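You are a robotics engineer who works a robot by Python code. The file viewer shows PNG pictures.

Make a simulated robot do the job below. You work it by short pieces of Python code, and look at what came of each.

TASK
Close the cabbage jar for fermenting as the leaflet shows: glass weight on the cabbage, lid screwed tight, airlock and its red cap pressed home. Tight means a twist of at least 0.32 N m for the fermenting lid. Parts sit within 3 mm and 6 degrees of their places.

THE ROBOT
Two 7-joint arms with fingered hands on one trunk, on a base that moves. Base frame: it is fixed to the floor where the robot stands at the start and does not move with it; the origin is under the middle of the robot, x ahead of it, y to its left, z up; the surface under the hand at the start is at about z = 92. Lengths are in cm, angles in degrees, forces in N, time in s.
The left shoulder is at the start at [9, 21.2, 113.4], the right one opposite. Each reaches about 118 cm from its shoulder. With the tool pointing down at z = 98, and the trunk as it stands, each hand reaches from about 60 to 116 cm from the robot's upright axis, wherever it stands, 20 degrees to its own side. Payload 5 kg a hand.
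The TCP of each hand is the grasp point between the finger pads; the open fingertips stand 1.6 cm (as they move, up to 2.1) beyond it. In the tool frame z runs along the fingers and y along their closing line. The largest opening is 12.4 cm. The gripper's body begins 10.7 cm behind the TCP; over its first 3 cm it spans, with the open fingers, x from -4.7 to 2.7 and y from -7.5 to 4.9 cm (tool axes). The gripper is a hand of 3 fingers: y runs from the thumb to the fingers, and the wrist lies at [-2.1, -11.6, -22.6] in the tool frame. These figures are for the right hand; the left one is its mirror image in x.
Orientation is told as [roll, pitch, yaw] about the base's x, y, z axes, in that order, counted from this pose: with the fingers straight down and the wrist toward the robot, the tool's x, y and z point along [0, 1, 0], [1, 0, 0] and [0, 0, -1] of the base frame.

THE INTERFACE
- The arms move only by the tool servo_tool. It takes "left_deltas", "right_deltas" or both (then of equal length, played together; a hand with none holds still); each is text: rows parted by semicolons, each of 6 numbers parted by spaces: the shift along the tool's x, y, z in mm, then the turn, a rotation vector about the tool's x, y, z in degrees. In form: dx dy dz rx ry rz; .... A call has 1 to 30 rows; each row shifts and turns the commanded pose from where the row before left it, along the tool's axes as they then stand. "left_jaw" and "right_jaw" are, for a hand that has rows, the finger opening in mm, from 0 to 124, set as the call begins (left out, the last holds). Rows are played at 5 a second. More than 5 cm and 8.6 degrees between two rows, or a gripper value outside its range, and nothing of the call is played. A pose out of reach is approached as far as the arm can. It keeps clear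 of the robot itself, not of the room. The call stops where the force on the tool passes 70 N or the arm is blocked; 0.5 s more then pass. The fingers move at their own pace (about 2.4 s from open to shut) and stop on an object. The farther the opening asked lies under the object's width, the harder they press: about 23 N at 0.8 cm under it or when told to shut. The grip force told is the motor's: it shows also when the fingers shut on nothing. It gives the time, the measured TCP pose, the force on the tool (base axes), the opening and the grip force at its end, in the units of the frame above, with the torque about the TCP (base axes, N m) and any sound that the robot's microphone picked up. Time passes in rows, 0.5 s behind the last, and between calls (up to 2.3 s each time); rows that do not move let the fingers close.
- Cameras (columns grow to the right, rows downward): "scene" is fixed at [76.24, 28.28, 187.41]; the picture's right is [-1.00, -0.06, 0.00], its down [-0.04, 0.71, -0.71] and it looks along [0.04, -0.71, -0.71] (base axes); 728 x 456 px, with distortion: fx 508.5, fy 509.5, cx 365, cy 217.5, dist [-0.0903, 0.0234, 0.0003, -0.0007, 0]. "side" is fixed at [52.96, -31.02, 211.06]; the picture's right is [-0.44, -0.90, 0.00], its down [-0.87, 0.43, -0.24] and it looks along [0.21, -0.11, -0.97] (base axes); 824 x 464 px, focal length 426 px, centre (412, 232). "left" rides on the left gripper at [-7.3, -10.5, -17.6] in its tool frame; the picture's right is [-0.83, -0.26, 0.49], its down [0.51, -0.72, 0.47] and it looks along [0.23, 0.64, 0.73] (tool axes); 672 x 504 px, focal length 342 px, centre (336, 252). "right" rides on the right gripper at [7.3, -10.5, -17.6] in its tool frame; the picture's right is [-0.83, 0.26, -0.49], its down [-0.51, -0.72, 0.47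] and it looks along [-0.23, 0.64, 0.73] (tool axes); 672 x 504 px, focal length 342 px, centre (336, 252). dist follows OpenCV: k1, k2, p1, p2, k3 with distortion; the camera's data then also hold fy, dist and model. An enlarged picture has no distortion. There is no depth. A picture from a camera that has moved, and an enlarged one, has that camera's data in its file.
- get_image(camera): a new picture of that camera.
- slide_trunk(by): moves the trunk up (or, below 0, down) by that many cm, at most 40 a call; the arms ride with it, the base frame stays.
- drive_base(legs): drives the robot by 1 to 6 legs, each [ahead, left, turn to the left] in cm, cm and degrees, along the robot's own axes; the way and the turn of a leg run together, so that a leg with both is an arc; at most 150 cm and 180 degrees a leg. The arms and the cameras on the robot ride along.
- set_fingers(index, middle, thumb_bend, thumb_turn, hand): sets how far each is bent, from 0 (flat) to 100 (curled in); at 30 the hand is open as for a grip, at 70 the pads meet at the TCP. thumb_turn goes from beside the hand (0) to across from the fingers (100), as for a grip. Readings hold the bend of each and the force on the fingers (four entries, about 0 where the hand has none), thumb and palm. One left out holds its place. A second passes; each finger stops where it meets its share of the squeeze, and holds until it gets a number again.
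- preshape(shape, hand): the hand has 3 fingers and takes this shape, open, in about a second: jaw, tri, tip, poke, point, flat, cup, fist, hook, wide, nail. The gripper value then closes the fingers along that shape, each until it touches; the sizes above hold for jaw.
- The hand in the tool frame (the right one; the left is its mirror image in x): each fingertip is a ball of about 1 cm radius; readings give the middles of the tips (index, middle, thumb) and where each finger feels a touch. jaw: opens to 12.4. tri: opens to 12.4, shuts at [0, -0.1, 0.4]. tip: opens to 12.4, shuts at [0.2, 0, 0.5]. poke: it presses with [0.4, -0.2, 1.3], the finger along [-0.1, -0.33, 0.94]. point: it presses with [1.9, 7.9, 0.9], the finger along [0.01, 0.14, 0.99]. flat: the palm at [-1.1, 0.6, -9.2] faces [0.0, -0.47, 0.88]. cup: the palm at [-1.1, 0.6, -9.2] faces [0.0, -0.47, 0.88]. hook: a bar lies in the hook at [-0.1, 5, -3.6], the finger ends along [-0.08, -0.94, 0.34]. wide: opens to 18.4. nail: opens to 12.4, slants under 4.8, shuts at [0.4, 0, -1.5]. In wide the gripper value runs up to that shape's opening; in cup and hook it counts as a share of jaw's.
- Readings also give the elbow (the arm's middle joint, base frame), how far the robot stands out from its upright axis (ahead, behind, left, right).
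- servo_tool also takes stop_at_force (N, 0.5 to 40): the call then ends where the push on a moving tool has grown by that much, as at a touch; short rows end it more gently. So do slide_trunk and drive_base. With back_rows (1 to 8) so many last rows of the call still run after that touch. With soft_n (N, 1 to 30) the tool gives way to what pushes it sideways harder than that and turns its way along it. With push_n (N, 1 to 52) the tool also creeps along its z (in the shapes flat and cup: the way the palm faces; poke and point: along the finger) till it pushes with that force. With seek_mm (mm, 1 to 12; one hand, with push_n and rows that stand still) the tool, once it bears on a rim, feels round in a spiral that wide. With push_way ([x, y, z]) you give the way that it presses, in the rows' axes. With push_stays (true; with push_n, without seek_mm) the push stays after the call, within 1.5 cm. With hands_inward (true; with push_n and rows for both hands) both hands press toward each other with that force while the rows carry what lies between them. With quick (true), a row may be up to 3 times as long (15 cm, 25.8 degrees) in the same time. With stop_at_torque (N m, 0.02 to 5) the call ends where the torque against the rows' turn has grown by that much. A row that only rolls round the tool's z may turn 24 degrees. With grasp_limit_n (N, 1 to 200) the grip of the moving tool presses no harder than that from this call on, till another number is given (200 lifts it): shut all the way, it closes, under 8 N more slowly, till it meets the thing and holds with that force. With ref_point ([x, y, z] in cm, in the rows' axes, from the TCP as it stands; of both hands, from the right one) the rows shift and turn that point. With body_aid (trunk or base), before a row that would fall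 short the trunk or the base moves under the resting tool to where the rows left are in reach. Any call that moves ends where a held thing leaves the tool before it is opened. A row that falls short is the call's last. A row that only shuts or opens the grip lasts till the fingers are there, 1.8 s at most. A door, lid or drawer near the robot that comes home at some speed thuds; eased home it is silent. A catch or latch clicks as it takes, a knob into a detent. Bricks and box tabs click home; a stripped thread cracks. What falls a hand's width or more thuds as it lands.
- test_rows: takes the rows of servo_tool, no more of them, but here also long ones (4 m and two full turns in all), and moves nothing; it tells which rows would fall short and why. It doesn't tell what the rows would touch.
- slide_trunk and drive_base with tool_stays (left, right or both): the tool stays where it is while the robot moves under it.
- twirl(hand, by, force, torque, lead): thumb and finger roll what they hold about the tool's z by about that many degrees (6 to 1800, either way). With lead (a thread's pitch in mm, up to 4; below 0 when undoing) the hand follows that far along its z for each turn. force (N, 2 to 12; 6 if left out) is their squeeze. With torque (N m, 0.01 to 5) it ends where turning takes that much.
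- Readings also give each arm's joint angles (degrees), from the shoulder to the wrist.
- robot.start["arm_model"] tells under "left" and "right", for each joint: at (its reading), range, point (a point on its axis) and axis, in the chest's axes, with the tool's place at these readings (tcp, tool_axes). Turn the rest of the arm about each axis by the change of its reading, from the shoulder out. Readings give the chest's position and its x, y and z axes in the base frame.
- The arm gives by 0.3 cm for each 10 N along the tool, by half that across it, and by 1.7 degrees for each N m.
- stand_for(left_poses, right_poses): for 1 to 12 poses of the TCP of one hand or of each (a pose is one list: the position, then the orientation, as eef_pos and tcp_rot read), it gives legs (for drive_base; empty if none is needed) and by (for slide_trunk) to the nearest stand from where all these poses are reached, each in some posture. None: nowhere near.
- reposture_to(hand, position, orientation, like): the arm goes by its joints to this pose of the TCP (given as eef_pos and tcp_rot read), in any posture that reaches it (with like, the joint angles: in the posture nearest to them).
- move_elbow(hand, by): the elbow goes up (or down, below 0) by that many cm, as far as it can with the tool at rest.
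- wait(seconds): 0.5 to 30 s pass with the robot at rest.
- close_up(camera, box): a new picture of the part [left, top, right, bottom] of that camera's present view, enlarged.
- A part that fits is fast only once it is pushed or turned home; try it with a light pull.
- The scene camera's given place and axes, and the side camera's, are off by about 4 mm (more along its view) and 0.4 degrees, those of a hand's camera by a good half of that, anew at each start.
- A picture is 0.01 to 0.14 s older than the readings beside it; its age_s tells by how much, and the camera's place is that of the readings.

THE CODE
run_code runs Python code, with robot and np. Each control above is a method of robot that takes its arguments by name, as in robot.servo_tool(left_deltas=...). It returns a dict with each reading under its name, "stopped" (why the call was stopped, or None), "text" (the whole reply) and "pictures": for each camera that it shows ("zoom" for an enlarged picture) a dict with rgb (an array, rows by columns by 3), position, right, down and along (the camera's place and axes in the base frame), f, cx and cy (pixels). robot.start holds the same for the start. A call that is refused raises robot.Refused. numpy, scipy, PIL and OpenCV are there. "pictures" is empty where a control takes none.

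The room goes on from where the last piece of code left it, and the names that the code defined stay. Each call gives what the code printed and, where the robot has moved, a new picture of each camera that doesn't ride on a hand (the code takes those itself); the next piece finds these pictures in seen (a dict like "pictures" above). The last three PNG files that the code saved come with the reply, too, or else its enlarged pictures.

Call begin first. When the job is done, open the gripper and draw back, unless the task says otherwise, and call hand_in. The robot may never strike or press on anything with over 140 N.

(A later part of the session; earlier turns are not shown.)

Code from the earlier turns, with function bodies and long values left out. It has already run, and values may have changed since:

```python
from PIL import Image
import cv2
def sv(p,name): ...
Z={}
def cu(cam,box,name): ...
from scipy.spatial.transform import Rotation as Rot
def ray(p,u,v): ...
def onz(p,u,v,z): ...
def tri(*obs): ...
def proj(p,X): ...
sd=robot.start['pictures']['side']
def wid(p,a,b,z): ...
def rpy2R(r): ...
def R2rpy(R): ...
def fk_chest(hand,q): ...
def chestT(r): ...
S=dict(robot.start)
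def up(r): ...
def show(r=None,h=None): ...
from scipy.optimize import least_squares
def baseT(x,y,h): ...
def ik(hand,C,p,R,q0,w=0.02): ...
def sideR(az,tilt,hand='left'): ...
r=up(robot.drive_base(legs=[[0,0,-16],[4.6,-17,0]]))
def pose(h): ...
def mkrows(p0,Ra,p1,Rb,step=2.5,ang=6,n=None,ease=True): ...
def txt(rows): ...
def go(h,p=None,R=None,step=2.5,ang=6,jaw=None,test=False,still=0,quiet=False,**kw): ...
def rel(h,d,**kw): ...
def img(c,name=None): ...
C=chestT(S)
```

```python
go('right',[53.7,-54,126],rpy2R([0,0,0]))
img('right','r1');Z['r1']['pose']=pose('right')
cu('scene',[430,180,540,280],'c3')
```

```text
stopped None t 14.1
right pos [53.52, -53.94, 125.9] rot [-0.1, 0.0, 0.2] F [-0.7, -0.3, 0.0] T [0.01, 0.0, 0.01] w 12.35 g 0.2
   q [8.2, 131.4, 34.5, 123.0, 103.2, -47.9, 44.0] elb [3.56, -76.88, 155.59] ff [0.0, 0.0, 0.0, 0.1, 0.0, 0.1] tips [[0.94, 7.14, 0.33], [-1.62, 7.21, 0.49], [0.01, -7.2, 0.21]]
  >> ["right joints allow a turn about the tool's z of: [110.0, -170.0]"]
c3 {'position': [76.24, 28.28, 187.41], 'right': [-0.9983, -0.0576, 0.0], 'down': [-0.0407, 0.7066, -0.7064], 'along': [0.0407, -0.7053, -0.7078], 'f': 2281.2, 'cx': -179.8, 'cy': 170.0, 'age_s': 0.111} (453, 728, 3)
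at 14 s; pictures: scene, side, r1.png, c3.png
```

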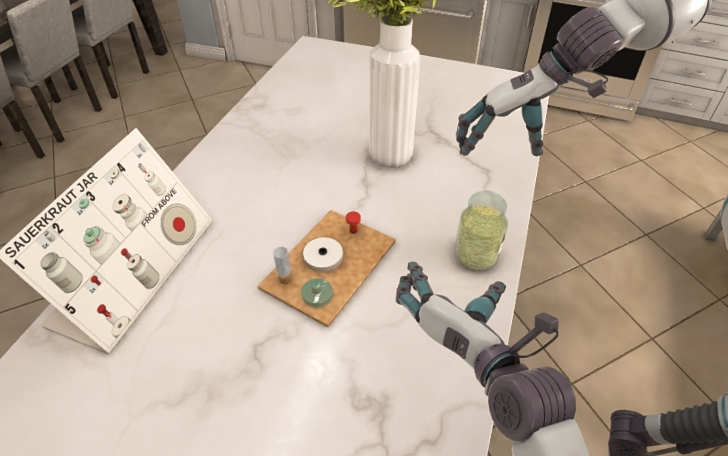

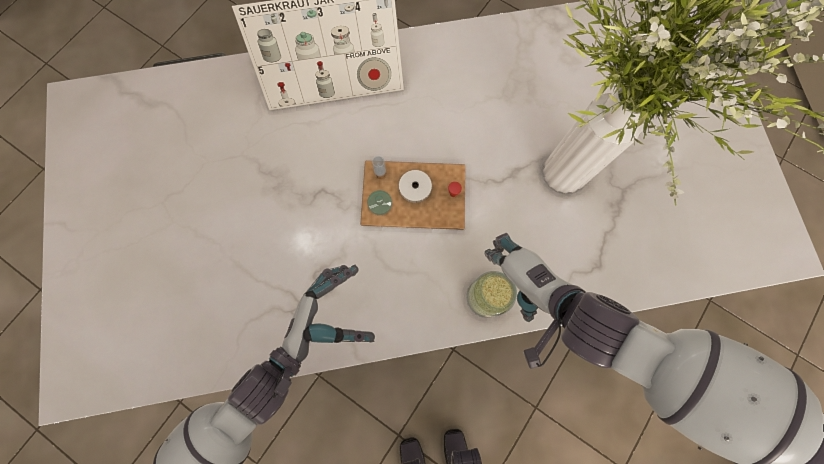

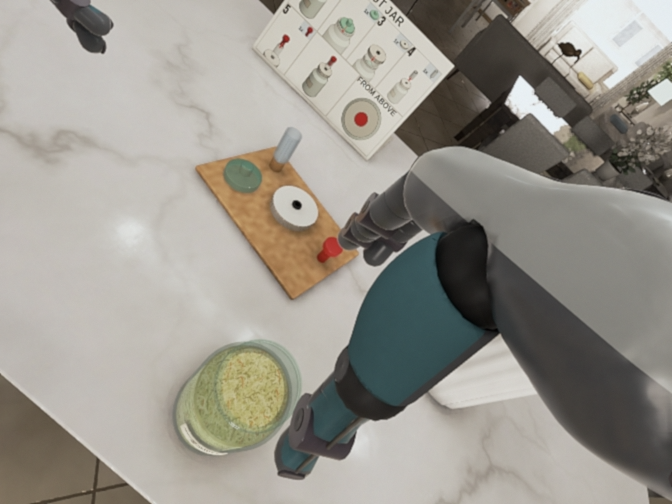

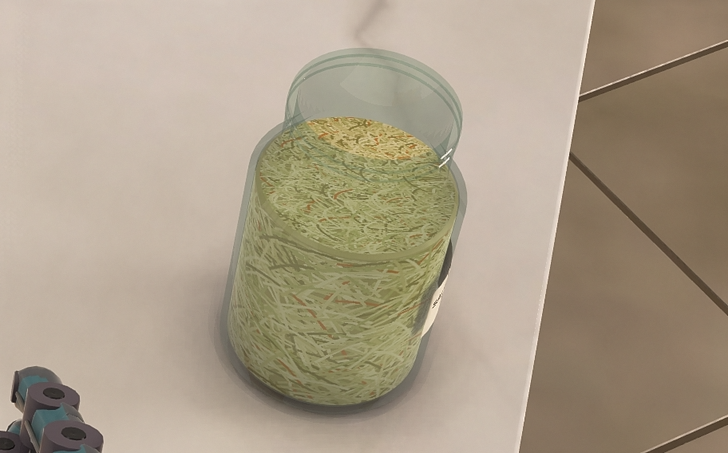

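```python
def zoomat(cam,X,half,name,T=None):
    # enlarged picture round world point X
    if cam in('left','right'):
        p=robot.get_image(camera=cam)['pictures'][cam]; Z[name+'_full']=p
    else: p=robot.start['pictures'][cam]
    H,W=p['rgb'].shape[:2]
    u,v=proj(p,X)
    if cam=='scene':
        x,y=(u-p['cx'])/p['f'],(v-p['cy'])/p['f'];k=1-0.0903*(x*x+y*y);u,v=p['cx']+p['f']*x*k,p['cy']+p['f']*y*k
    hw,hh=half*W/H,half
    u=np.clip(u,hw,W-hw);v=np.clip(v,hh,H-hh)
    r=robot.close_up(camera=cam,box=[int(u-hw),int(v-hh),int(u+hw),int(v+hh)]);q=r['pictures']['zoom'];q['cam']=cam
    if cam in('left','right'): q['pose']=pose(cam)
    Z[name]=q;sv(q,name+'.png');return q
J=np.array([53.7,-54,108])
go('right',[53.7,-54,122],rpy2R([0,0,0]),still=2);zoomat('right',J,80,'j0')
go('right',[53.7,-54,122],rpy2R([0,0,-65]),still=2);zoomat('right',J,80,'j1')
go('right',[53.7,-54,122],rpy2R([0,0,70]),still=2);zoomat('right',J,80,'j2')
```

```text
stopped None t 15.0
right pos [53.72, -54.06, 121.93] rot [0.2, 0.2, -0.3] F [-0.8, -0.2, -0.7] T [-0.01, -0.02, 0.04] w 12.35 g 0.1
   q [6.2, 131.5, 32.2, 125.1, 98.1, -44.5, 48.1] elb [4.8, -77.26, 155.36] ff [0.0, 0.0, 0.0, 0.0, 0.0, 0.0] tips [[0.94, 7.14, 0.33], [-1.62, 7.21, 0.49], [0.01, -7.2, 0.21]]
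  >> ["right joints allow a turn about the tool's z of: [120.0, -190.0]"]
stopped None t 18.1
right pos [53.93, -54.13, 122.1] rot [0.0, -0.4, -64.8] F [-0.6, 0.3, 0.0] T [-0.02, -0.01, 0.0] w 12.35 g 0.1
   q [-9.9, 139.4, 53.4, 122.7, 91.1, -90.6, 117.6] elb [16.16, -74.48, 154.43] ff [0.0, 0.0, 0.0, 0.0, 0.0, 0.0] tips [[0.94, 7.14, 0.33], [-1.62, 7.21, 0.49], [0.01, -7.2, 0.21]]
  >> ["right joints allow a turn about the tool's z of: [60.0, -250.0]"]
stopped None t 23.6
right pos [53.66, -53.95, 122.13] rot [0.1, -0.5, 69.7] F [0.0, -0.2, 0.3] T [-0.01, 0.03, 0.0] w 12.35 g 0.1
   q [-30.0, 120.1, 71.7, 107.2, 134.0, -67.5, -43.7] elb [11.84, -84.65, 139.07] ff [0.0, 0.1, 0.0, 0.0, 0.0, 0.0] tips [[0.94, 7.14, 0.33], [-1.62, 7.21, 0.49], [0.01, -7.2, 0.21]]
  >> ["right joints allow a turn about the tool's z of: [190.0, -120.0]"]
at 24 s; pictures: scene, side, j0.png, j1.png, j2.png
```

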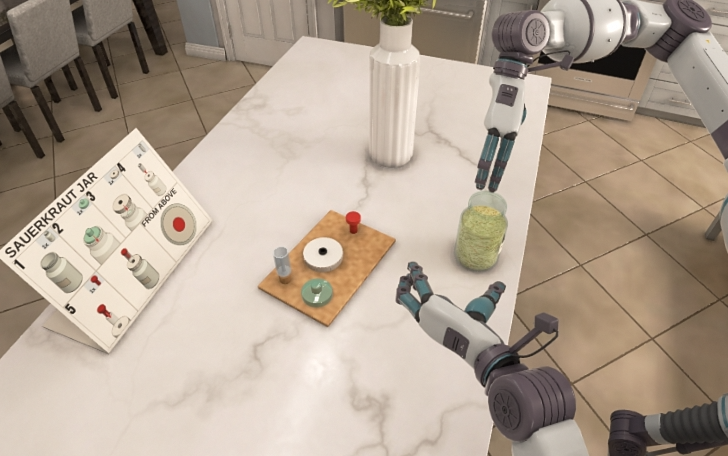

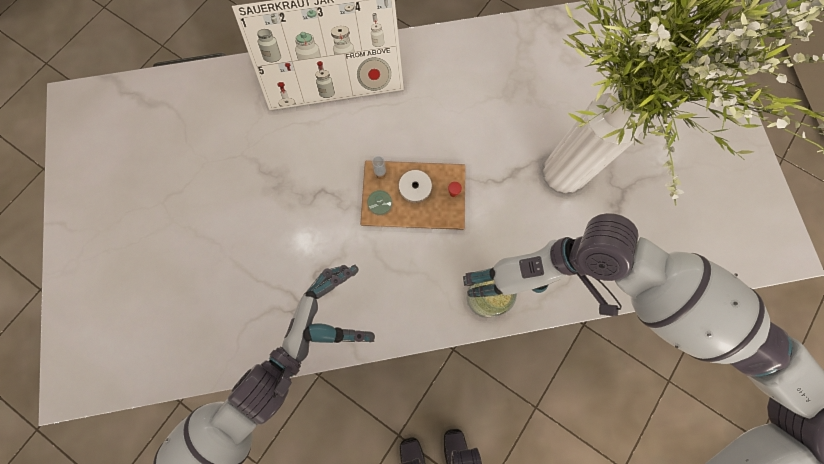

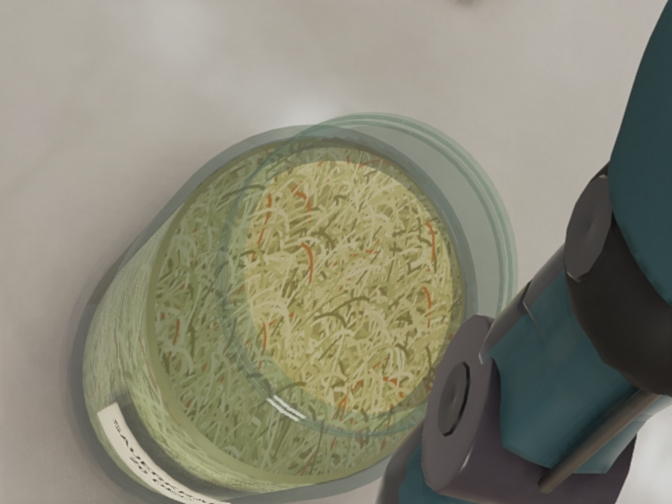

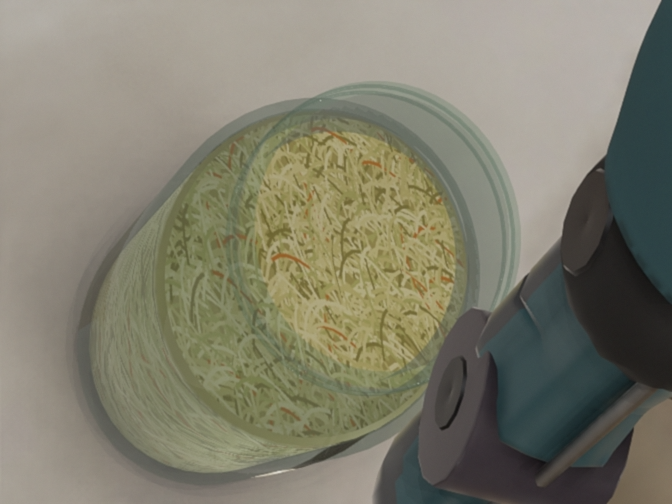

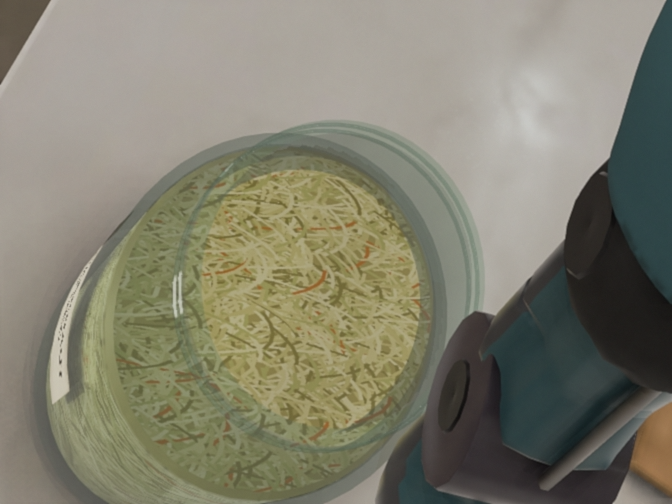

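```python
def rect(p,c,z,half,res):
    n=int(2*half/res);g=(np.arange(n)-n/2+.5)*res
    X,Y=np.meshgrid(c[0]+g,c[1]-g);P=np.stack([X.ravel(),Y.ravel(),np.full(X.size,z)],1)
    uv=proj(p,P).astype(np.float32).reshape(n,n,2)
    return cv2.remap(np.asarray(p['rgb']).astype(np.uint8),uv[...,0]-.5,uv[...,1]-.5,cv2.INTER_CUBIC),uv
sift=cv2.SIFT_create(contrastThreshold=0.01)
def match_plane(names,c,z,half,res,maskf=None,maxd=2.5):
    F={}
    for nme in names:
        im,uv=rect(Z[nme],c,z,half,res);g=cv2.cvtColor(im,cv2.COLOR_RGB2GRAY)
        g=cv2.createCLAHE(3,(4,4)).apply(g)
        kp,de=sift.detectAndCompute(g,None);pt=np.array([k.pt for k in kp]);n=g.shape[0]
        W=np.c_[c[0]+(pt[:,0]-n/2+.5)*res,c[1]-(pt[:,1]-n/2+.5)*res,np.full(len(pt),z)]
        ok=np.ones(len(W),bool) if maskf is None else maskf(W)
        F[nme]=(W[ok],de[ok])
    out=[]
    for i,a in enumerate(names):
        for b in names[i+1:]:
            ms=cv2.BFMatcher().knnMatch(F[a][1],F[b][1],k=2)
            ms=[m for m,n2 in ms if m.distance<0.8*n2.distance]
            if len(ms)<6: print(a,b,'few');continue
            A=F[a][0][[m.queryIdx for m in ms]];B=F[b][0][[m.trainIdx for m in ms]]
            k=np.linalg.norm(A-B,axis=1)<maxd;A,B=A[k],B[k]
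            if len(A)<6: print(a,b,'few');continue
            M,inl=cv2.estimateAffine2D(A[:,:2].astype(np.float32),B[:,:2].astype(np.float32),ransacReprojThreshold=0.07)
            inl=inl.ravel()>0
            print(a,b,len(A),inl.sum(),np.round((B-A)[inl].mean(0),2))
            if inl.sum()>=8:
                A,B=A[inl],B[inl];idx=np.random.RandomState(0).permutation(len(A))[:25]
                out.append((a,b,proj(Z[a],A[idx]),proj(Z[b],B[idx])))
    return out
for k in ['s1','s2']: Z[k]['cam']='side'
for k in ['c1','c2','c3']: Z[k]['cam']='scene'
MJ=match_plane(['j0','j1','j2','s2','c3'],[53.7,-54],105,6,0.025,lambda W:np.hypot(W[:,0]-53.7,W[:,1]+54)<5.5)
Image.fromarray(np.hstack([rect(Z[k],[53.7,-54],105,7,0.04)[0] for k in ['j0','j1','j2','s2','c3']])).save('rect.png')
```

```text
j0 j1 1533 1525 [ 0.3  -0.05  0.  ]
j0 j2 1463 1452 [-0.09 -0.39  0.  ]
j0 s2 1395 1380 [0.18 0.55 0.  ]
j0 c3 798 781 [0.51 0.22 0.  ]
j1 j2 1375 1371 [-0.39 -0.34  0.  ]
j1 s2 1566 1548 [-0.12  0.6   0.  ]
j1 c3 879 863 [0.21 0.27 0.  ]
j2 s2 1230 1218 [0.27 0.94 0.  ]
j2 c3 745 679 [0.61 0.62 0.  ]
s2 c3 934 926 [ 0.33 -0.33  0.  ]
at 24 s; pictures: rect.png
```

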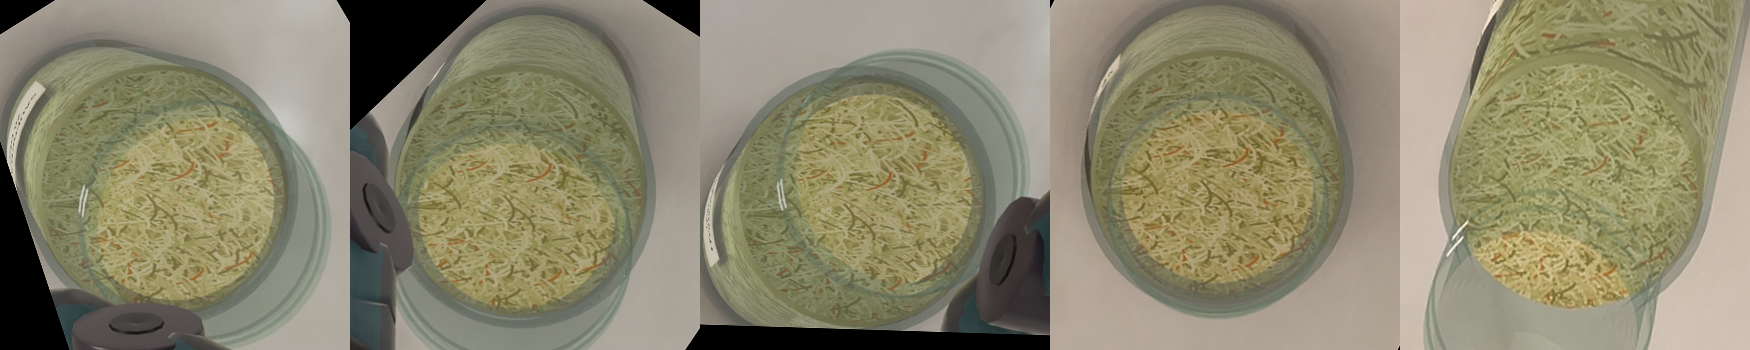

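```python
go('right',[56,-54,126],rpy2R([0,0,10]))
r=up(robot.move_elbow(hand='right',by=-20));show(r,'right')
go('right',[86,-46,116],rpy2R([0,0,0]),test=True)
```

```text
stopped None t 26.5
right pos [55.91, -53.93, 125.92] rot [-0.2, 0.2, 10.2] F [0.3, -1.1, 0.5] T [-0.01, 0.02, 0.01] w 12.35 g 0.1
   q [-13.0, 122.3, 59.2, 118.3, 99.7, -58.9, 32.6] elb [8.12, -82.59, 145.7] ff [0.0, 0.1, 0.0, 0.1, 0.1, 0.0] tips [[0.94, 7.14, 0.33], [-1.62, 7.21, 0.49], [0.01, -7.2, 0.21]]
  >> ["right joints allow a turn about the tool's z of: [110.0, -150.0]"]
stopped None t 29.5
right pos [55.96, -53.94, 126.0] rot [-0.2, 0.0, 10.3] F [0.1, 0.6, -0.1] T [-0.02, 0.02, -0.01] w 12.35 g 0.0
   q [-66.6, 123.5, 125.2, 118.3, 83.2, -89.5, 33.4] elb [17.89, -84.38, 126.0] ff [0.0, 0.0, 0.1, 0.0, 0.0, 0.0] tips [[0.94, 7.14, 0.33], [-1.62, 7.21, 0.49], [0.01, -7.2, 0.21]]
right hand would fall short: row 14, 15, 16 (row 14: joint 2 at its end (1 is at the shoulder); short by 2.2 cm and 1.0 degrees; another posture of the arm reaches the last pose; with body_aid the robot looks for a place from which the rows are in reach)
right fingertips at the last pose, as now bent (base frame): [[93.1, -45.2, 115.5], [93.2, -47.7, 115.4], [78.8, -46.1, 115.7]]
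at 29 s; pictures: scene, side
```

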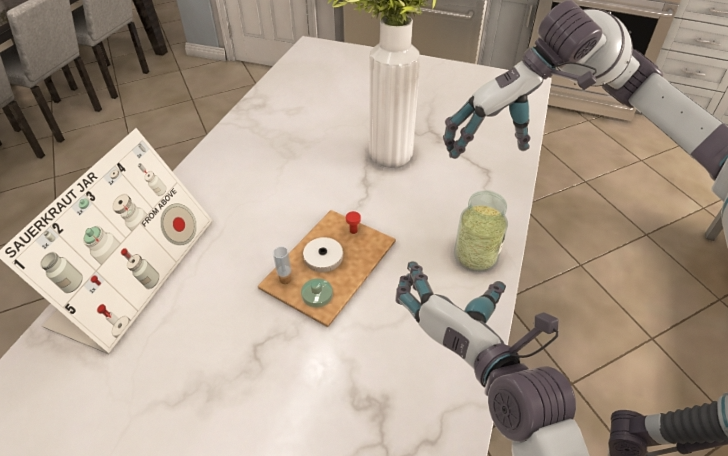

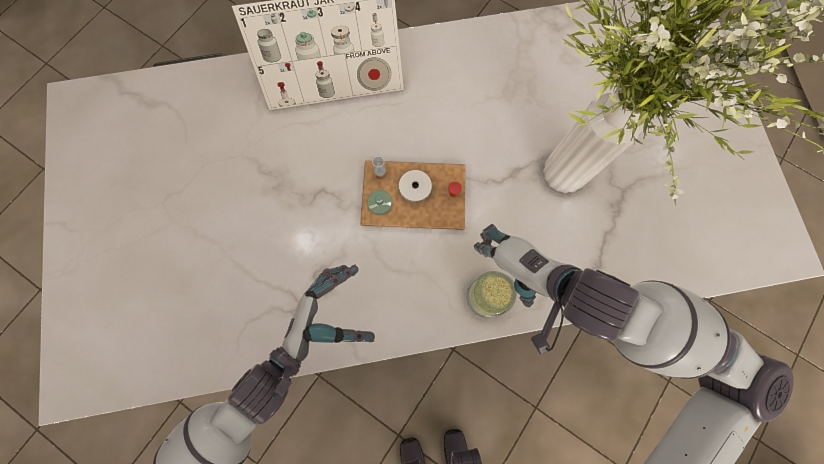

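```python
C=chestT(S);q0=np.array(S['right_joint angles'])
P1=np.array([56,-58,132.])
q1,e,m,pts=ik('right',C,P1,rpy2R([0,0,10]),np.array([120,55,-60,115,90,-85,30]));print(np.round(q1),e)
for s in np.linspace(0,1,9):
    T,pts=fk_chest('right',q0+(q1-q0)*s);T=C@T;pts=(C@np.c_[pts,np.ones(7)].T).T[:,:3]
    print(np.round(T[:3,3]),np.round(pts[3]),np.round(pts[5]))
L=Z['left']
print('foliage tips',tri((L,550,135),(sd,566,42)))
```

```text
[128.  60. -66. 112.  91. -86.  28.] 0.0005975979712072961
[ 56. -54. 126.] [ 18. -85. 126.] [ 45. -58. 149.]
[ 53. -63. 130.] [ 10. -86. 135.] [ 42. -61. 153.]
[ 48. -72. 133.] [  1. -86. 138.] [ 37. -67. 155.]
[ 42. -80. 132.] [ -7. -86. 135.] [ 31. -75. 155.]
[ 39. -83. 129.] [-10. -87. 129.] [ 28. -81. 152.]
[ 42. -81. 126.] [ -7. -87. 123.] [ 29. -83. 148.]
[ 47. -75. 125.] [ -0. -88. 120.] [ 34. -80. 147.]
[ 53. -66. 128.] [  8. -87. 124.] [ 41. -72. 149.]
[ 56. -58. 132.] [ 15. -85. 132.] [ 45. -62. 155.]
foliage tips (array([ 89.82, -80.52, 141.63]), [1.34, 1.34])
at 29 s; pictures: none, as the robot has not moved
```

```python
r=up(robot.reposture_to(hand='right',position=P1.tolist(),orientation=[0,0,10],like=np.round(q1,1).tolist()));show(r,'right')
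r=go('right',[86,-46,116],rpy2R([0,0,0]),test=True)
if 'every row' in r['text']:
    go('right',[86,-46,116],rpy2R([0,0,0]),still=2)
    zoomat('right',[90,-47,96],125,'b0')
```

```text
stopped None t 41.2
right pos [55.92, -57.9, 132.04] rot [0.3, -0.1, 9.8] F [-0.2, 0.1, -0.6] T [-0.02, 0.01, 0.0] w 12.35 g 0.1
   q [125.7, 59.3, -62.8, 111.6, 90.6, -88.0, 28.4] elb [15.1, -85.13, 131.31] ff [0.0, 0.0, 0.0, 0.0, 0.1, 0.0] tips [[0.94, 7.14, 0.33], [-1.62, 7.21, 0.49], [0.01, -7.2, 0.21]]
every row is in reach
right fingertips at the last pose, as now bent (base frame): [[93.1, -45.1, 115.5], [93.2, -47.6, 115.4], [78.8, -46.1, 115.7]]
stopped None t 45.1
right pos [86.11, -46.0, 115.85] rot [-0.5, 0.3, 0.5] F [0.8, -0.5, 0.0] T [0.0, 0.02, 0.0] w 12.35 g 0.1
   q [117.4, 27.1, -75.3, 78.7, 66.9, -74.9, 35.0] elb [37.79, -69.94, 126.8] ff [0.1, 0.0, 0.0, 0.1, 0.0, 0.0] tips [[0.94, 7.14, 0.33], [-1.62, 7.21, 0.49], [0.01, -7.2, 0.21]]
  >> ["right joints allow a turn about the tool's z of: [120.0, -100.0]"]
at 45 s; pictures: scene, side, b0.png
```

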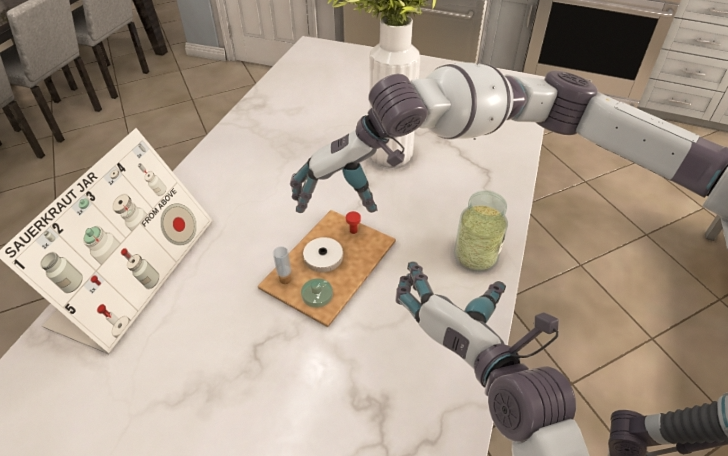

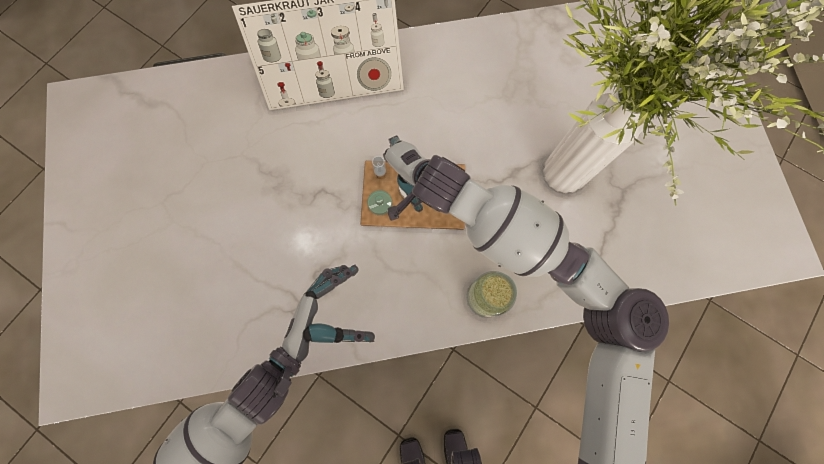

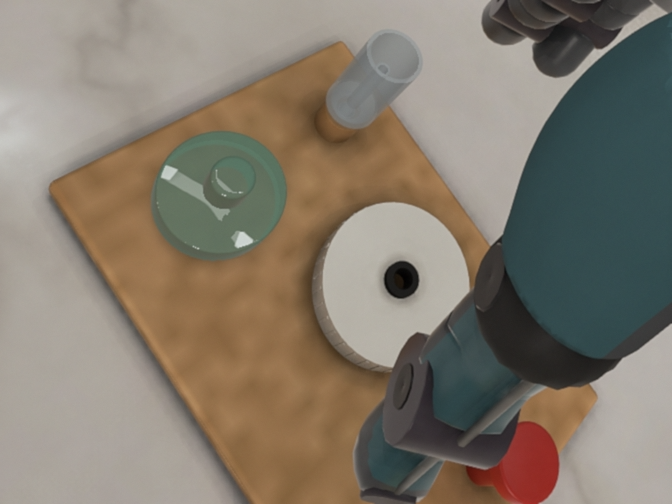

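```python
go('right',[86,-50,116],rpy2R([0,0,-55]),still=2);zoomat('right',[88,-48,96],125,'b1')
go('right',[86,-48,116],rpy2R([0,0,55]),still=2);zoomat('right',[90,-47,96],125,'b2')
go('right',[82,-54,116],rpy2R([0,0,0]),still=2);zoomat('right',[88,-50,96],125,'b3')
```

```text
stopped None t 48.0
right pos [85.97, -50.01, 116.01] rot [0.4, 0.1, -55.2] F [0.8, 0.2, -0.6] T [-0.01, -0.02, 0.02] w 12.35 g 0.1
   q [121.2, 20.4, -81.1, 73.3, 53.8, -100.6, 85.4] elb [40.99, -65.65, 129.62] ff [0.0, 0.0, 0.1, 0.0, 0.1, 0.0] tips [[0.94, 7.14, 0.33], [-1.62, 7.21, 0.49], [0.01, -7.2, 0.21]]
  >> ["right joints allow a turn about the tool's z of: [70.0, -150.0]"]
stopped None t 52.8
right pos [85.83, -48.14, 115.99] rot [0.1, 0.0, 54.9] F [0.5, 0.1, -0.9] T [0.02, 0.0, -0.03] w 12.35 g 0.1
   q [114.7, 23.3, -66.0, 58.7, 98.1, -79.2, -36.3] elb [39.9, -67.84, 125.29] ff [0.0, 0.0, 0.1, 0.1, 0.0, 0.0] tips [[0.94, 7.14, 0.33], [-1.62, 7.21, 0.49], [0.01, -7.2, 0.21]]
  >> ["right joints allow a turn about the tool's z of: [180.0, -40.0]"]
stopped None t 55.7
right pos [82.12, -53.86, 116.0] rot [0.0, 0.0, 0.1] F [0.8, -0.3, 0.3] T [0.01, -0.06, 0.02] w 12.35 g 0.2
   q [117.0, 36.2, -74.3, 84.3, 69.6, -74.3, 31.9] elb [32.64, -75.6, 126.36] ff [0.0, 0.0, 0.0, 0.2, 0.1, 0.0] tips [[0.94, 7.14, 0.33], [-1.62, 7.21, 0.49], [0.01, -7.2, 0.21]]
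  >> ["right joints allow a turn about the tool's z of: [140.0, -110.0]"]
at 56 s; pictures: scene, side, b1.png, b2.png, b3.png
```

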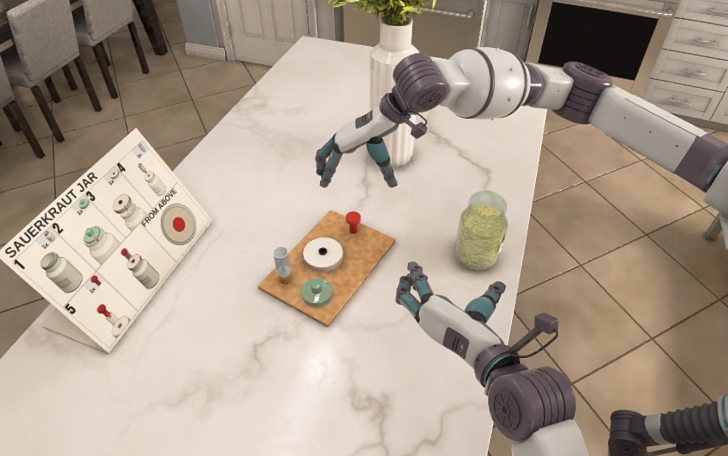

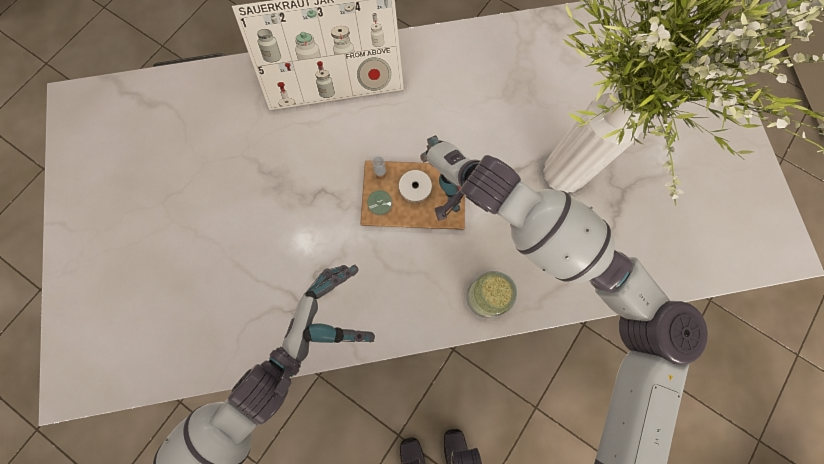

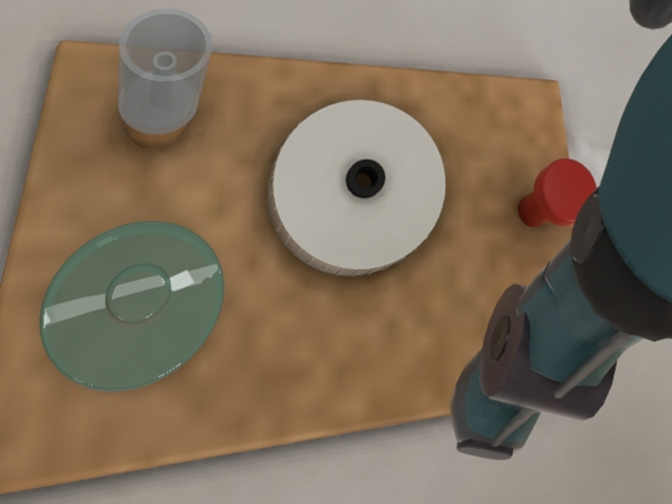

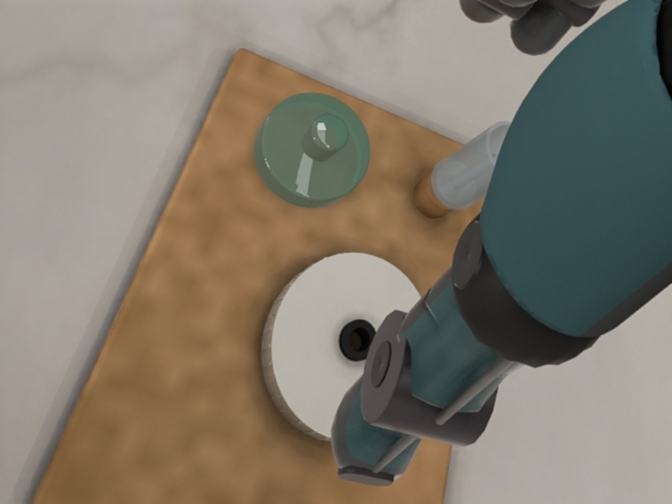

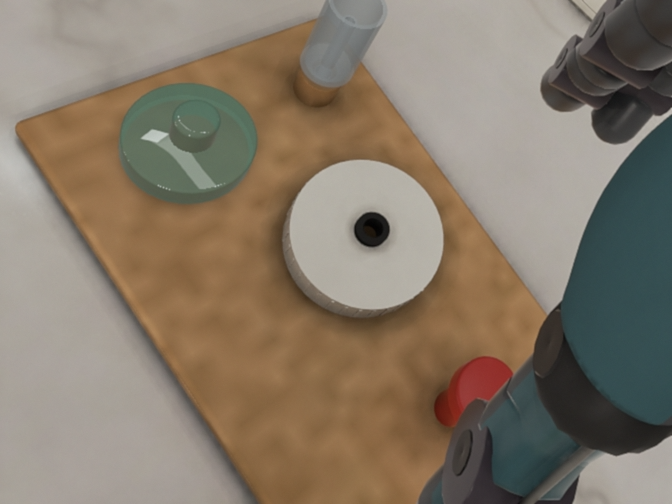

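```python
def bmask(W):
    d=W[:,:2]-np.array([88.8,-49.6]);a=np.array([.88,-.475]);b=np.array([.475,.88])
    ok=(abs(d@a)<9)&(abs(d@b)<14)
    for c,r_ in [((90.3,-50.8),6),((90.4,-39.6),4.6),((98.2,-43.6),2.5),((83.7,-59.8),2.5)]:
        ok&=np.hypot(W[:,0]-c[0],W[:,1]-c[1])>r_
    return ok
sift=cv2.SIFT_create(contrastThreshold=0.005)
MB=match_plane(['b0','b1','b2','b3','s1','c1'],[88.8,-49.6],93.5,17,0.05,bmask)
def camR(p): return np.array([p['right'],p['down'],p['along']],float).T
def corr(p,e):
    q=dict(p);R=camR(p);U,_,V=np.linalg.svd(R);R=U@V
    q['position']=np.array(p['position'])+R@e[:3];R2=R@Rot.from_rotvec(np.radians(e[3:])).as_matrix()
    q['right'],q['down'],q['along']=R2.T;return q
def rays(p,uv):
    d=np.c_[(uv[:,0]-p['cx'])/p['f'],(uv[:,1]-p['cy'])/p['f'],np.ones(len(uv))]@camR(p).T
    return np.array(p['position']),d
def plane(p,uv,z):
    o,d=rays(p,np.atleast_2d(np.array(uv,float)));return o+d*((z-o[2])/d[:,2])[:,None]
CAMS=['right','left','side','scene']
def BA(groups,z0):
    views=sorted({m[i] for g in groups for m in g for i in(0,1)});hv=[v for v in views if Z[v]['cam'] in('left','right')]
    def cams(x):
        E={c:x[6*i:6*i+6] for i,c in enumerate(CAMS)};o=24+len(groups);out={}
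        for v in views:
            q=corr(Z[v],E[Z[v]['cam']])
            if v in hv:
                i=hv.index(v);q=corr(q,x[o+6*i:o+6*i+6])
            out[v]=q
        return E,out
    sig=np.r_[[.25]*3+[.25]*3,[.25]*3+[.25]*3,[.4,.4,.7]+[.4]*3,[.4,.4,.7]+[.4]*3,[2]*len(groups),([.04]*3+[.08]*3)*len(hv)]
    def f(x):
        E,P=cams(x);res=[x/sig]
        for gi,g in enumerate(groups):
            z=z0[gi]+x[24+gi]
            for a,b,ua,ub in g: res.append(((plane(P[a],ua,z)-plane(P[b],ub,z))[:,:2]/0.04).ravel())
        return np.concatenate(res)
    s=least_squares(f,np.zeros(len(sig)),loss='soft_l1');E,P=cams(s.x)
    cov=np.sqrt(np.diag(np.linalg.inv(s.jac.T@s.jac)))
    for i,c in enumerate(CAMS):print(c,np.round(E[c],2),np.round(cov[6*i:6*i+6],2))
    print('z',np.array(z0)+s.x[24:24+len(groups)],cov[24:24+len(groups)],'rms cm',np.sqrt(np.mean(s.fun[len(sig):]**2))*.04)
    print(hv);print(np.round(s.x[24+len(groups):].reshape(-1,6),2))
    return E,P
E,P=BA([MJ,MB],[105,93.5])
```

```text
b0 b1 35 18 [ 0.2 -0.   0. ]
b0 b2 28 20 [-0.14 -0.38  0.  ]
b0 b3 52 19 [-0.08  0.01  0.  ]
b0 s1 42 21 [-0.05  0.61  0.  ]
b0 c1 26 13 [0.35 0.05 0.  ]
b1 b2 19 14 [-0.34 -0.39  0.  ]
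b1 b3 45 21 [-0.26  0.    0.  ]
b1 s1 43 21 [-0.23  0.6   0.  ]
b1 c1 29 21 [ 0.17 -0.05  0.  ]
b2 b3 41 20 [0.06 0.4  0.  ]
b2 s1 37 19 [0.1  0.97 0.  ]
b2 c1 21 16 [0.49 0.37 0.  ]
b3 s1 60 30 [0.04 0.6  0.  ]
b3 c1 42 28 [ 0.44 -0.02  0.  ]
s1 c1 68 40 [ 0.39 -0.63  0.  ]
right [ 0.01  0.08  0.03  0.12  0.24 -0.07] [0.12 0.12 0.17 0.1  0.1  0.1 ]
left [ 0.  0. -0.  0. -0. -0.] [0.25 0.25 0.25 0.25 0.25 0.25]
side [ 0.1   0.07 -0.07  0.24  0.29  0.01] [0.24 0.23 0.25 0.11 0.12 0.1 ]
scene [ 0.32 -0.4   0.27 -0.17 -0.03 -0.01] [0.21 0.22 0.23 0.07 0.1  0.08]
z [104.62060097  93.3121894 ] [0.23834969 0.24244835] rms cm 0.023223043667074426
['b0', 'b1', 'b2', 'b3', 'j0', 'j1', 'j2']
[[ 0.02  0.01 -0.02 -0.07  0.02  0.04]
 [-0.   -0.    0.    0.05  0.02 -0.07]
 [ 0.   -0.03 -0.01  0.1  -0.05  0.04]
 [-0.    0.01  0.06 -0.04  0.1  -0.01]
 [ 0.01  0.    0.   -0.01  0.02 -0.02]
 [-0.02  0.   -0.01 -0.03 -0.06  0.03]
 [-0.   -0.01 -0.    0.03 -0.02 -0.03]]
at 56 s; pictures: none, as the robot has not moved
```

```python
from scipy.ndimage import map_coordinates, gaussian_filter
def CP(name):
    return P[name] if name in P else corr(Z[name],E[Z[name]['cam']])
def circ(c,n=72,ax=None):
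    a=np.linspace(0,2*np.pi,n,endpoint=False)
    return np.c_[c[0]+c[3]*np.cos(a),c[1]+c[3]*np.sin(a),np.full(n,c[2])]
def edges(name,c,win,n=72,arc=None):
    p=CP(name);im=gaussian_filter(np.asarray(p['rgb']).astype(float),(.8,.8,0));X=circ(c,n);uv=proj(p,X)
    t=np.roll(uv,-1,0)-np.roll(uv,1,0);t/=np.linalg.norm(t,axis=1)[:,None];nr=np.c_[t[:,1],-t[:,0]]
    s=np.arange(-win,win+.01,.25);pts=uv[:,None]+nr[:,None]*s[None,:,None]
    v=np.stack([map_coordinates(im[...,k],[pts[...,1]-.5,pts[...,0]-.5],order=1,mode='nearest') for k in range(3)],-1)
    g=np.linalg.norm(np.gradient(v,axis=1),axis=2);i=g.argmax(1);ok=(g.max(1)>.35)&(i>0)&(i<len(s)-1)
    if arc is not None: # far side (arc>0) or near side (<0)
        d=np.array(c[:2])-np.array(p['position'][:2]);d/=np.linalg.norm(d);cs=((X[:,:2]-c[:2])@d)/c[3]
        ok&=(cs>arc[0])&(cs<arc[1])
    return pts[np.arange(n),i][ok]
def fitc(names,c,wins=(6,3,2),arc=None,fix=None,pr=True):
    c=np.array(c,float)
    for w in wins:
        ob=[(CP(nm),edges(nm,c,w,arc=arc)) for nm in names];c0=c.copy()
        def f(x):
            r=[(np.linalg.norm(plane(p,uv,x[2])[:,:2]-x[:2],axis=1)-x[3])/0.02 for p,uv in ob if len(uv)]
            r.append((x-c0)*np.array([100. if fix and k in fix else .01 for k in 'xyzr'])*10)
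            return np.concatenate(r)
        s=least_squares(f,c,loss='cauchy');c=s.x
    if pr:print(np.round(c,2),'inl',int((abs(s.fun[:-4])<2).sum()),'/',len(s.fun)-4)
    return c
def over(name,cs,out=None,pts=()):
    p=CP(name);im=np.ascontiguousarray(np.asarray(p['rgb']).astype(np.uint8)).copy()
    for c in cs:
        for u,v in proj(p,circ(c,48)): cv2.circle(im,(int((u-.5)*8),int((v-.5)*8)),8,(255,0,255),-1,cv2.LINE_AA,3)
    for X in pts:
        u,v=proj(p,X);cv2.drawMarker(im,(int(u),int(v)),(0,0,255),cv2.MARKER_CROSS,10,1)
    if out:Image.fromarray(im).save(out)
    return im
T_=lambda *o:tri(*[(CP(n),u,v) for n,u,v in o])
g=T_(('s1',413.5,205),('c1',342,179),('b0',402,279),('b1',366,178),('b3',372,229));print('grommet',g)
k=T_(('s1',227.5,280),('c1',320,290),('b0',234,177),('b2',329,131),('b3',197,119));print('knob',k)
a=T_(('s1',223.5,87),('c1',206,184),('b0',394,57),('b1',165,45));print('air',a)
cp=T_(('s1',618,220),('c1',440,69),('b0',529,462));print('cap',cp)
V=['s1','c1','b0','b1','b2','b3']
lid=fitc(V,[*g[0][:2],g[0][2]-.3,4.62])
air=fitc(['s1','c1','b0','b1'],[*a[0],1.7],arc=(-.3,2))
cap=fitc(['s1','c1','b0','b1','b3'],[*cp[0][:2],cp[0][2]-.1,1.87],arc=(0,2))
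wt=fitc(V,[*k[0][:2],95,3.5],arc=(0,2))
wtb=fitc(['c1','b2','b3','b0','s1'],[*wt[:2],93.5,3.5],arc=(-2,-.2))
Image.fromarray(np.vstack([np.hstack([over(n,[lid,air,cap,wt,wtb])[:453,:672] for n in ns]) for ns in [['c1','b0'],['b1','b3']]])).save('o.png')
```

```text
grommet (array([ 90.65, -51.48,  95.61]), [0.03, 0.06, 0.03, 0.04, 0.06])
knob (array([ 90.74, -40.14,  97.1 ]), [0.07, 0.03, 0.04, 0.1, 0.04])
air (array([ 98.64, -44.08, 103.03]), [0.03, 0.06, 0.07, 0.09])
cap (array([ 84.  , -60.52,  98.55]), [0.04, 0.03, 0.07])
[ 90.68 -51.52  95.14   4.71] inl 374 / 404
[ 98.71 -44.12 103.     1.44] inl 160 / 172
[ 84.02 -60.6   98.4    1.86] inl 152 / 157
[ 90.74 -40.15  94.99   3.48] inl 205 / 215
[ 90.74 -40.15  93.51   3.5 ] inl 156 / 157
at 56 s; pictures: o.png
```

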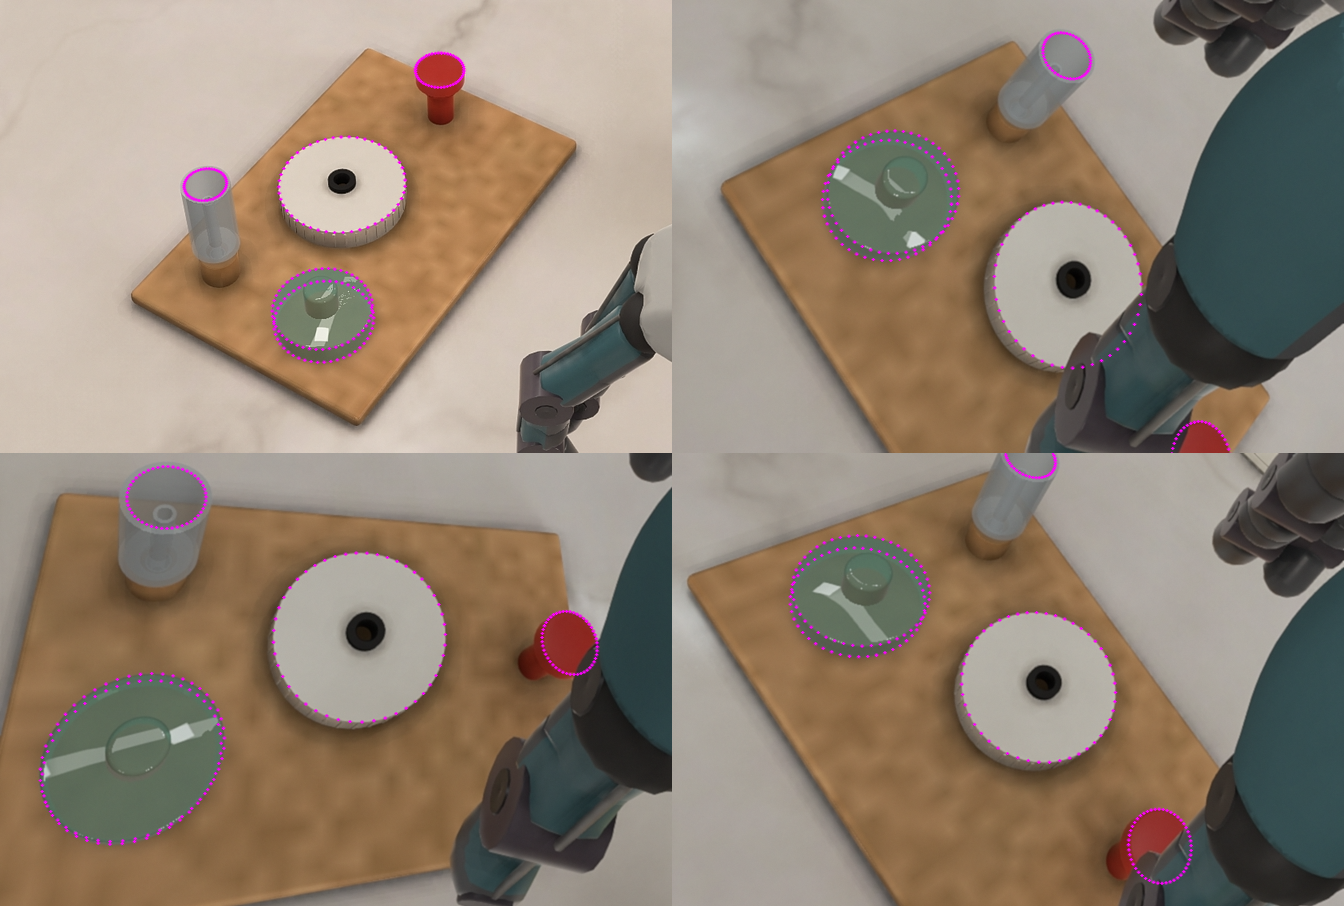

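```python
VJ=['j0','j1','j2','s2','c3']
ims=[]
for n in VJ:
    im,_=rect(CP(n),[53.7,-54.7],109.6,6,0.025);ims.append(im)
rim=fitc(VJ,[53.7,-54.7,109.7,4.25],wins=(12,6,3),arc=(.35,2))
rim2=fitc(VJ,rim,wins=(4,2),arc=(.2,2))
Image.fromarray(np.vstack([np.hstack([over(n,[rim2])[:453,:672] for n in ns]) for ns in [['j0','j1'],['j2','c3']]])).save('o.png')
Image.fromarray(np.vstack([np.hstack(ims[:3]),np.hstack(ims[3:]+[ims[0]*0])])).save('rect.png')
```

```text
[ 53.4  -54.94 109.58   4.29] inl 107 / 122
[ 53.4  -54.94 109.6    4.28] inl 128 / 133
at 56 s; pictures: o.png, rect.png
```

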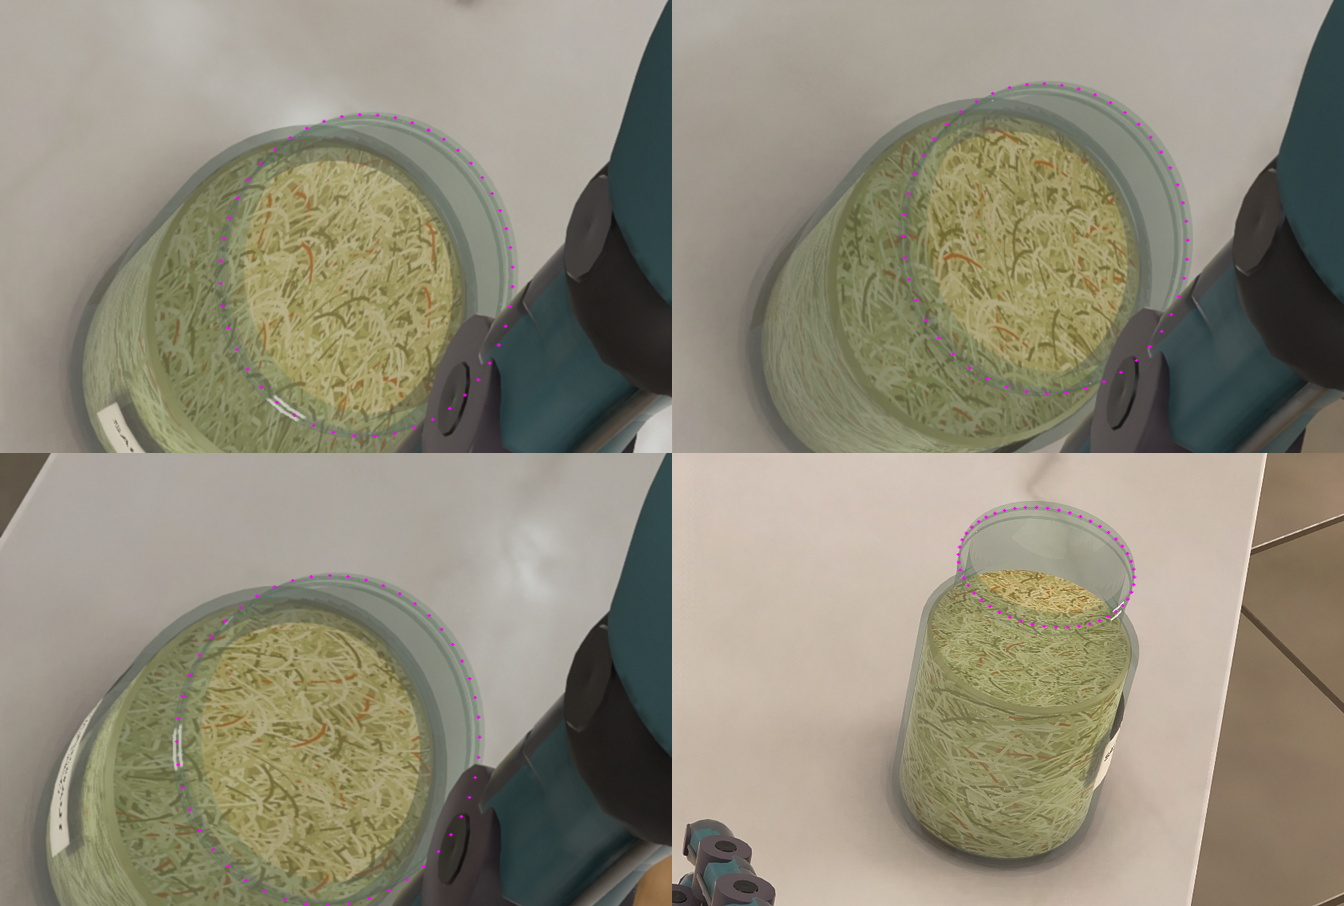

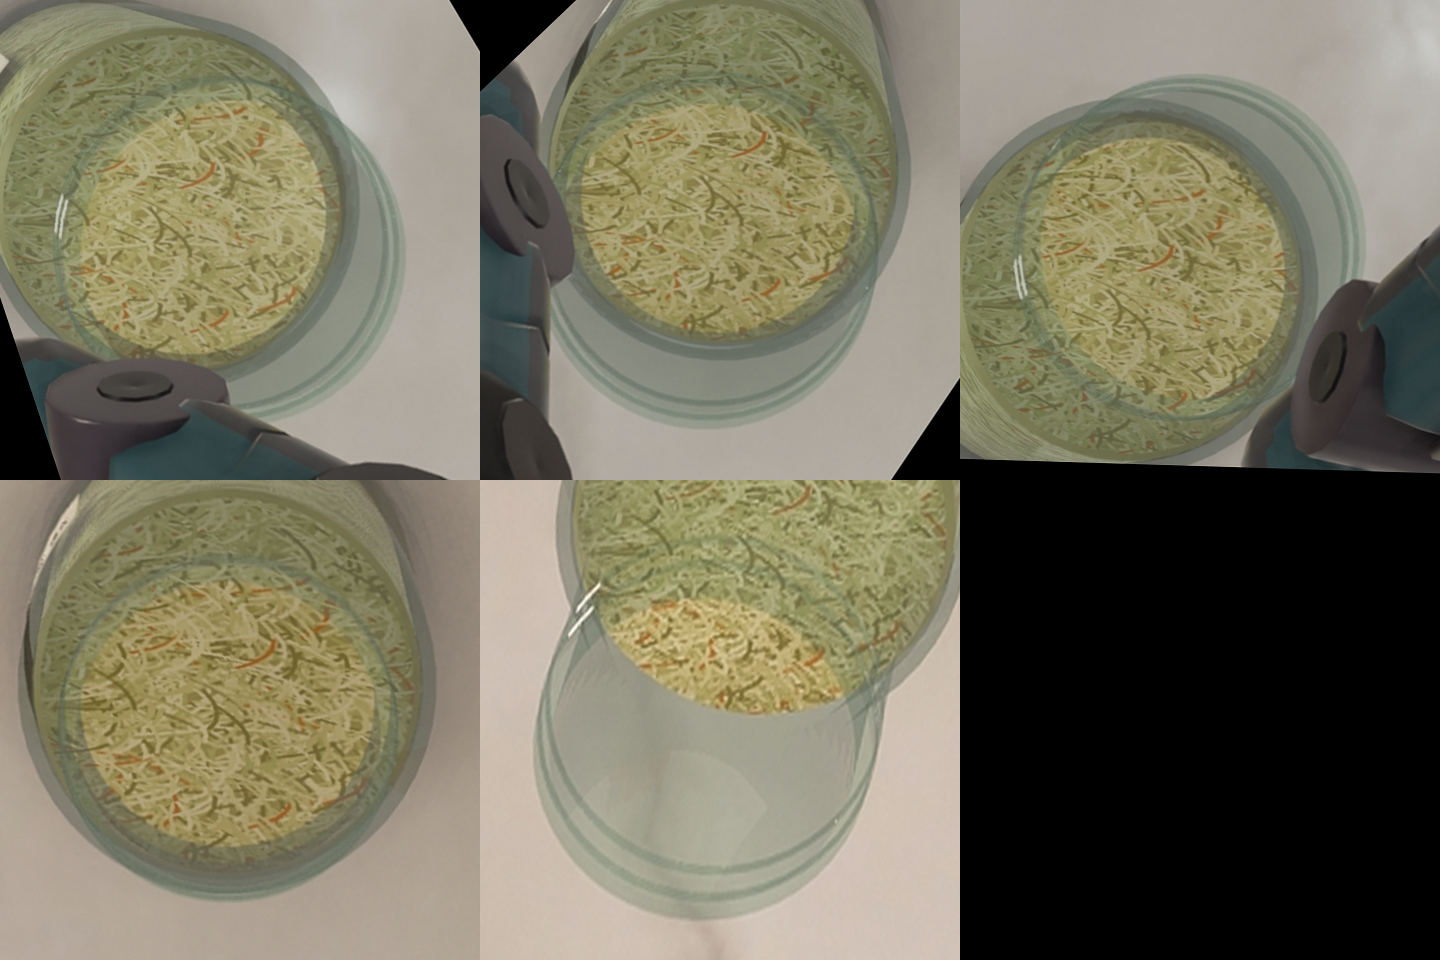

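```python
top=fitc(VJ,[53.4,-54.94,110.15,4.2],wins=(2.5,2),arc=(.5,2))
inn=fitc(['j0','j1','j2','s2','c3'],[53.4,-54.94,110.1,3.8],wins=(4,2),arc=(-2,-.5),fix='z')
cab=fitc(VJ,[53.4,-54.94,104.62,4.75],wins=(5,3,2),arc=(-2,0),fix='z')
cab2=fitc(VJ,[53.4,-54.94,104.62,5.05],wins=(4,3,2),arc=(-2,2),fix='z')
Image.fromarray(np.vstack([np.hstack([over(n,[top,inn,cab])[:453,:672] for n in ns]) for ns in [['j0','s2']]])).save('o.png')
for sh in ['tip','tri']:
    r=up(robot.preshape(shape=sh,hand='right'))
    r=up(robot.servo_tool(right_deltas='0 0 0 0 0 0',right_jaw=23));print(sh,r['right_fingertips'],r['right_gripper_width'],r['right_bend'])
    zoomat('scene',[82,-54,120],45,'sh_'+sh)
```

```text
[ 53.41 -54.92 110.15   4.18] inl 111 / 114
[ 53.4  -54.93 110.1    3.79] inl 87 / 99
[ 53.43 -54.94 104.62   4.75] inl 87 / 125
[ 53.41 -54.94 104.52   5.14] inl 248 / 285
tip [[0.24, 2.06, 0.61], [-1.24, -0.36, -5.69], [-0.07, -2.17, 0.4]] 2.09 [61.0, 93.0, 63.0, 100.0]
tri [[1.27, 2.0, 0.38], [-1.32, 2.15, 0.48], [-0.07, -2.22, 0.27]] 2.43 [63.0, 63.0, 62.0, 100.0]
at 63 s; pictures: scene, side, o.png, sh_tip.png, sh_tri.png
```

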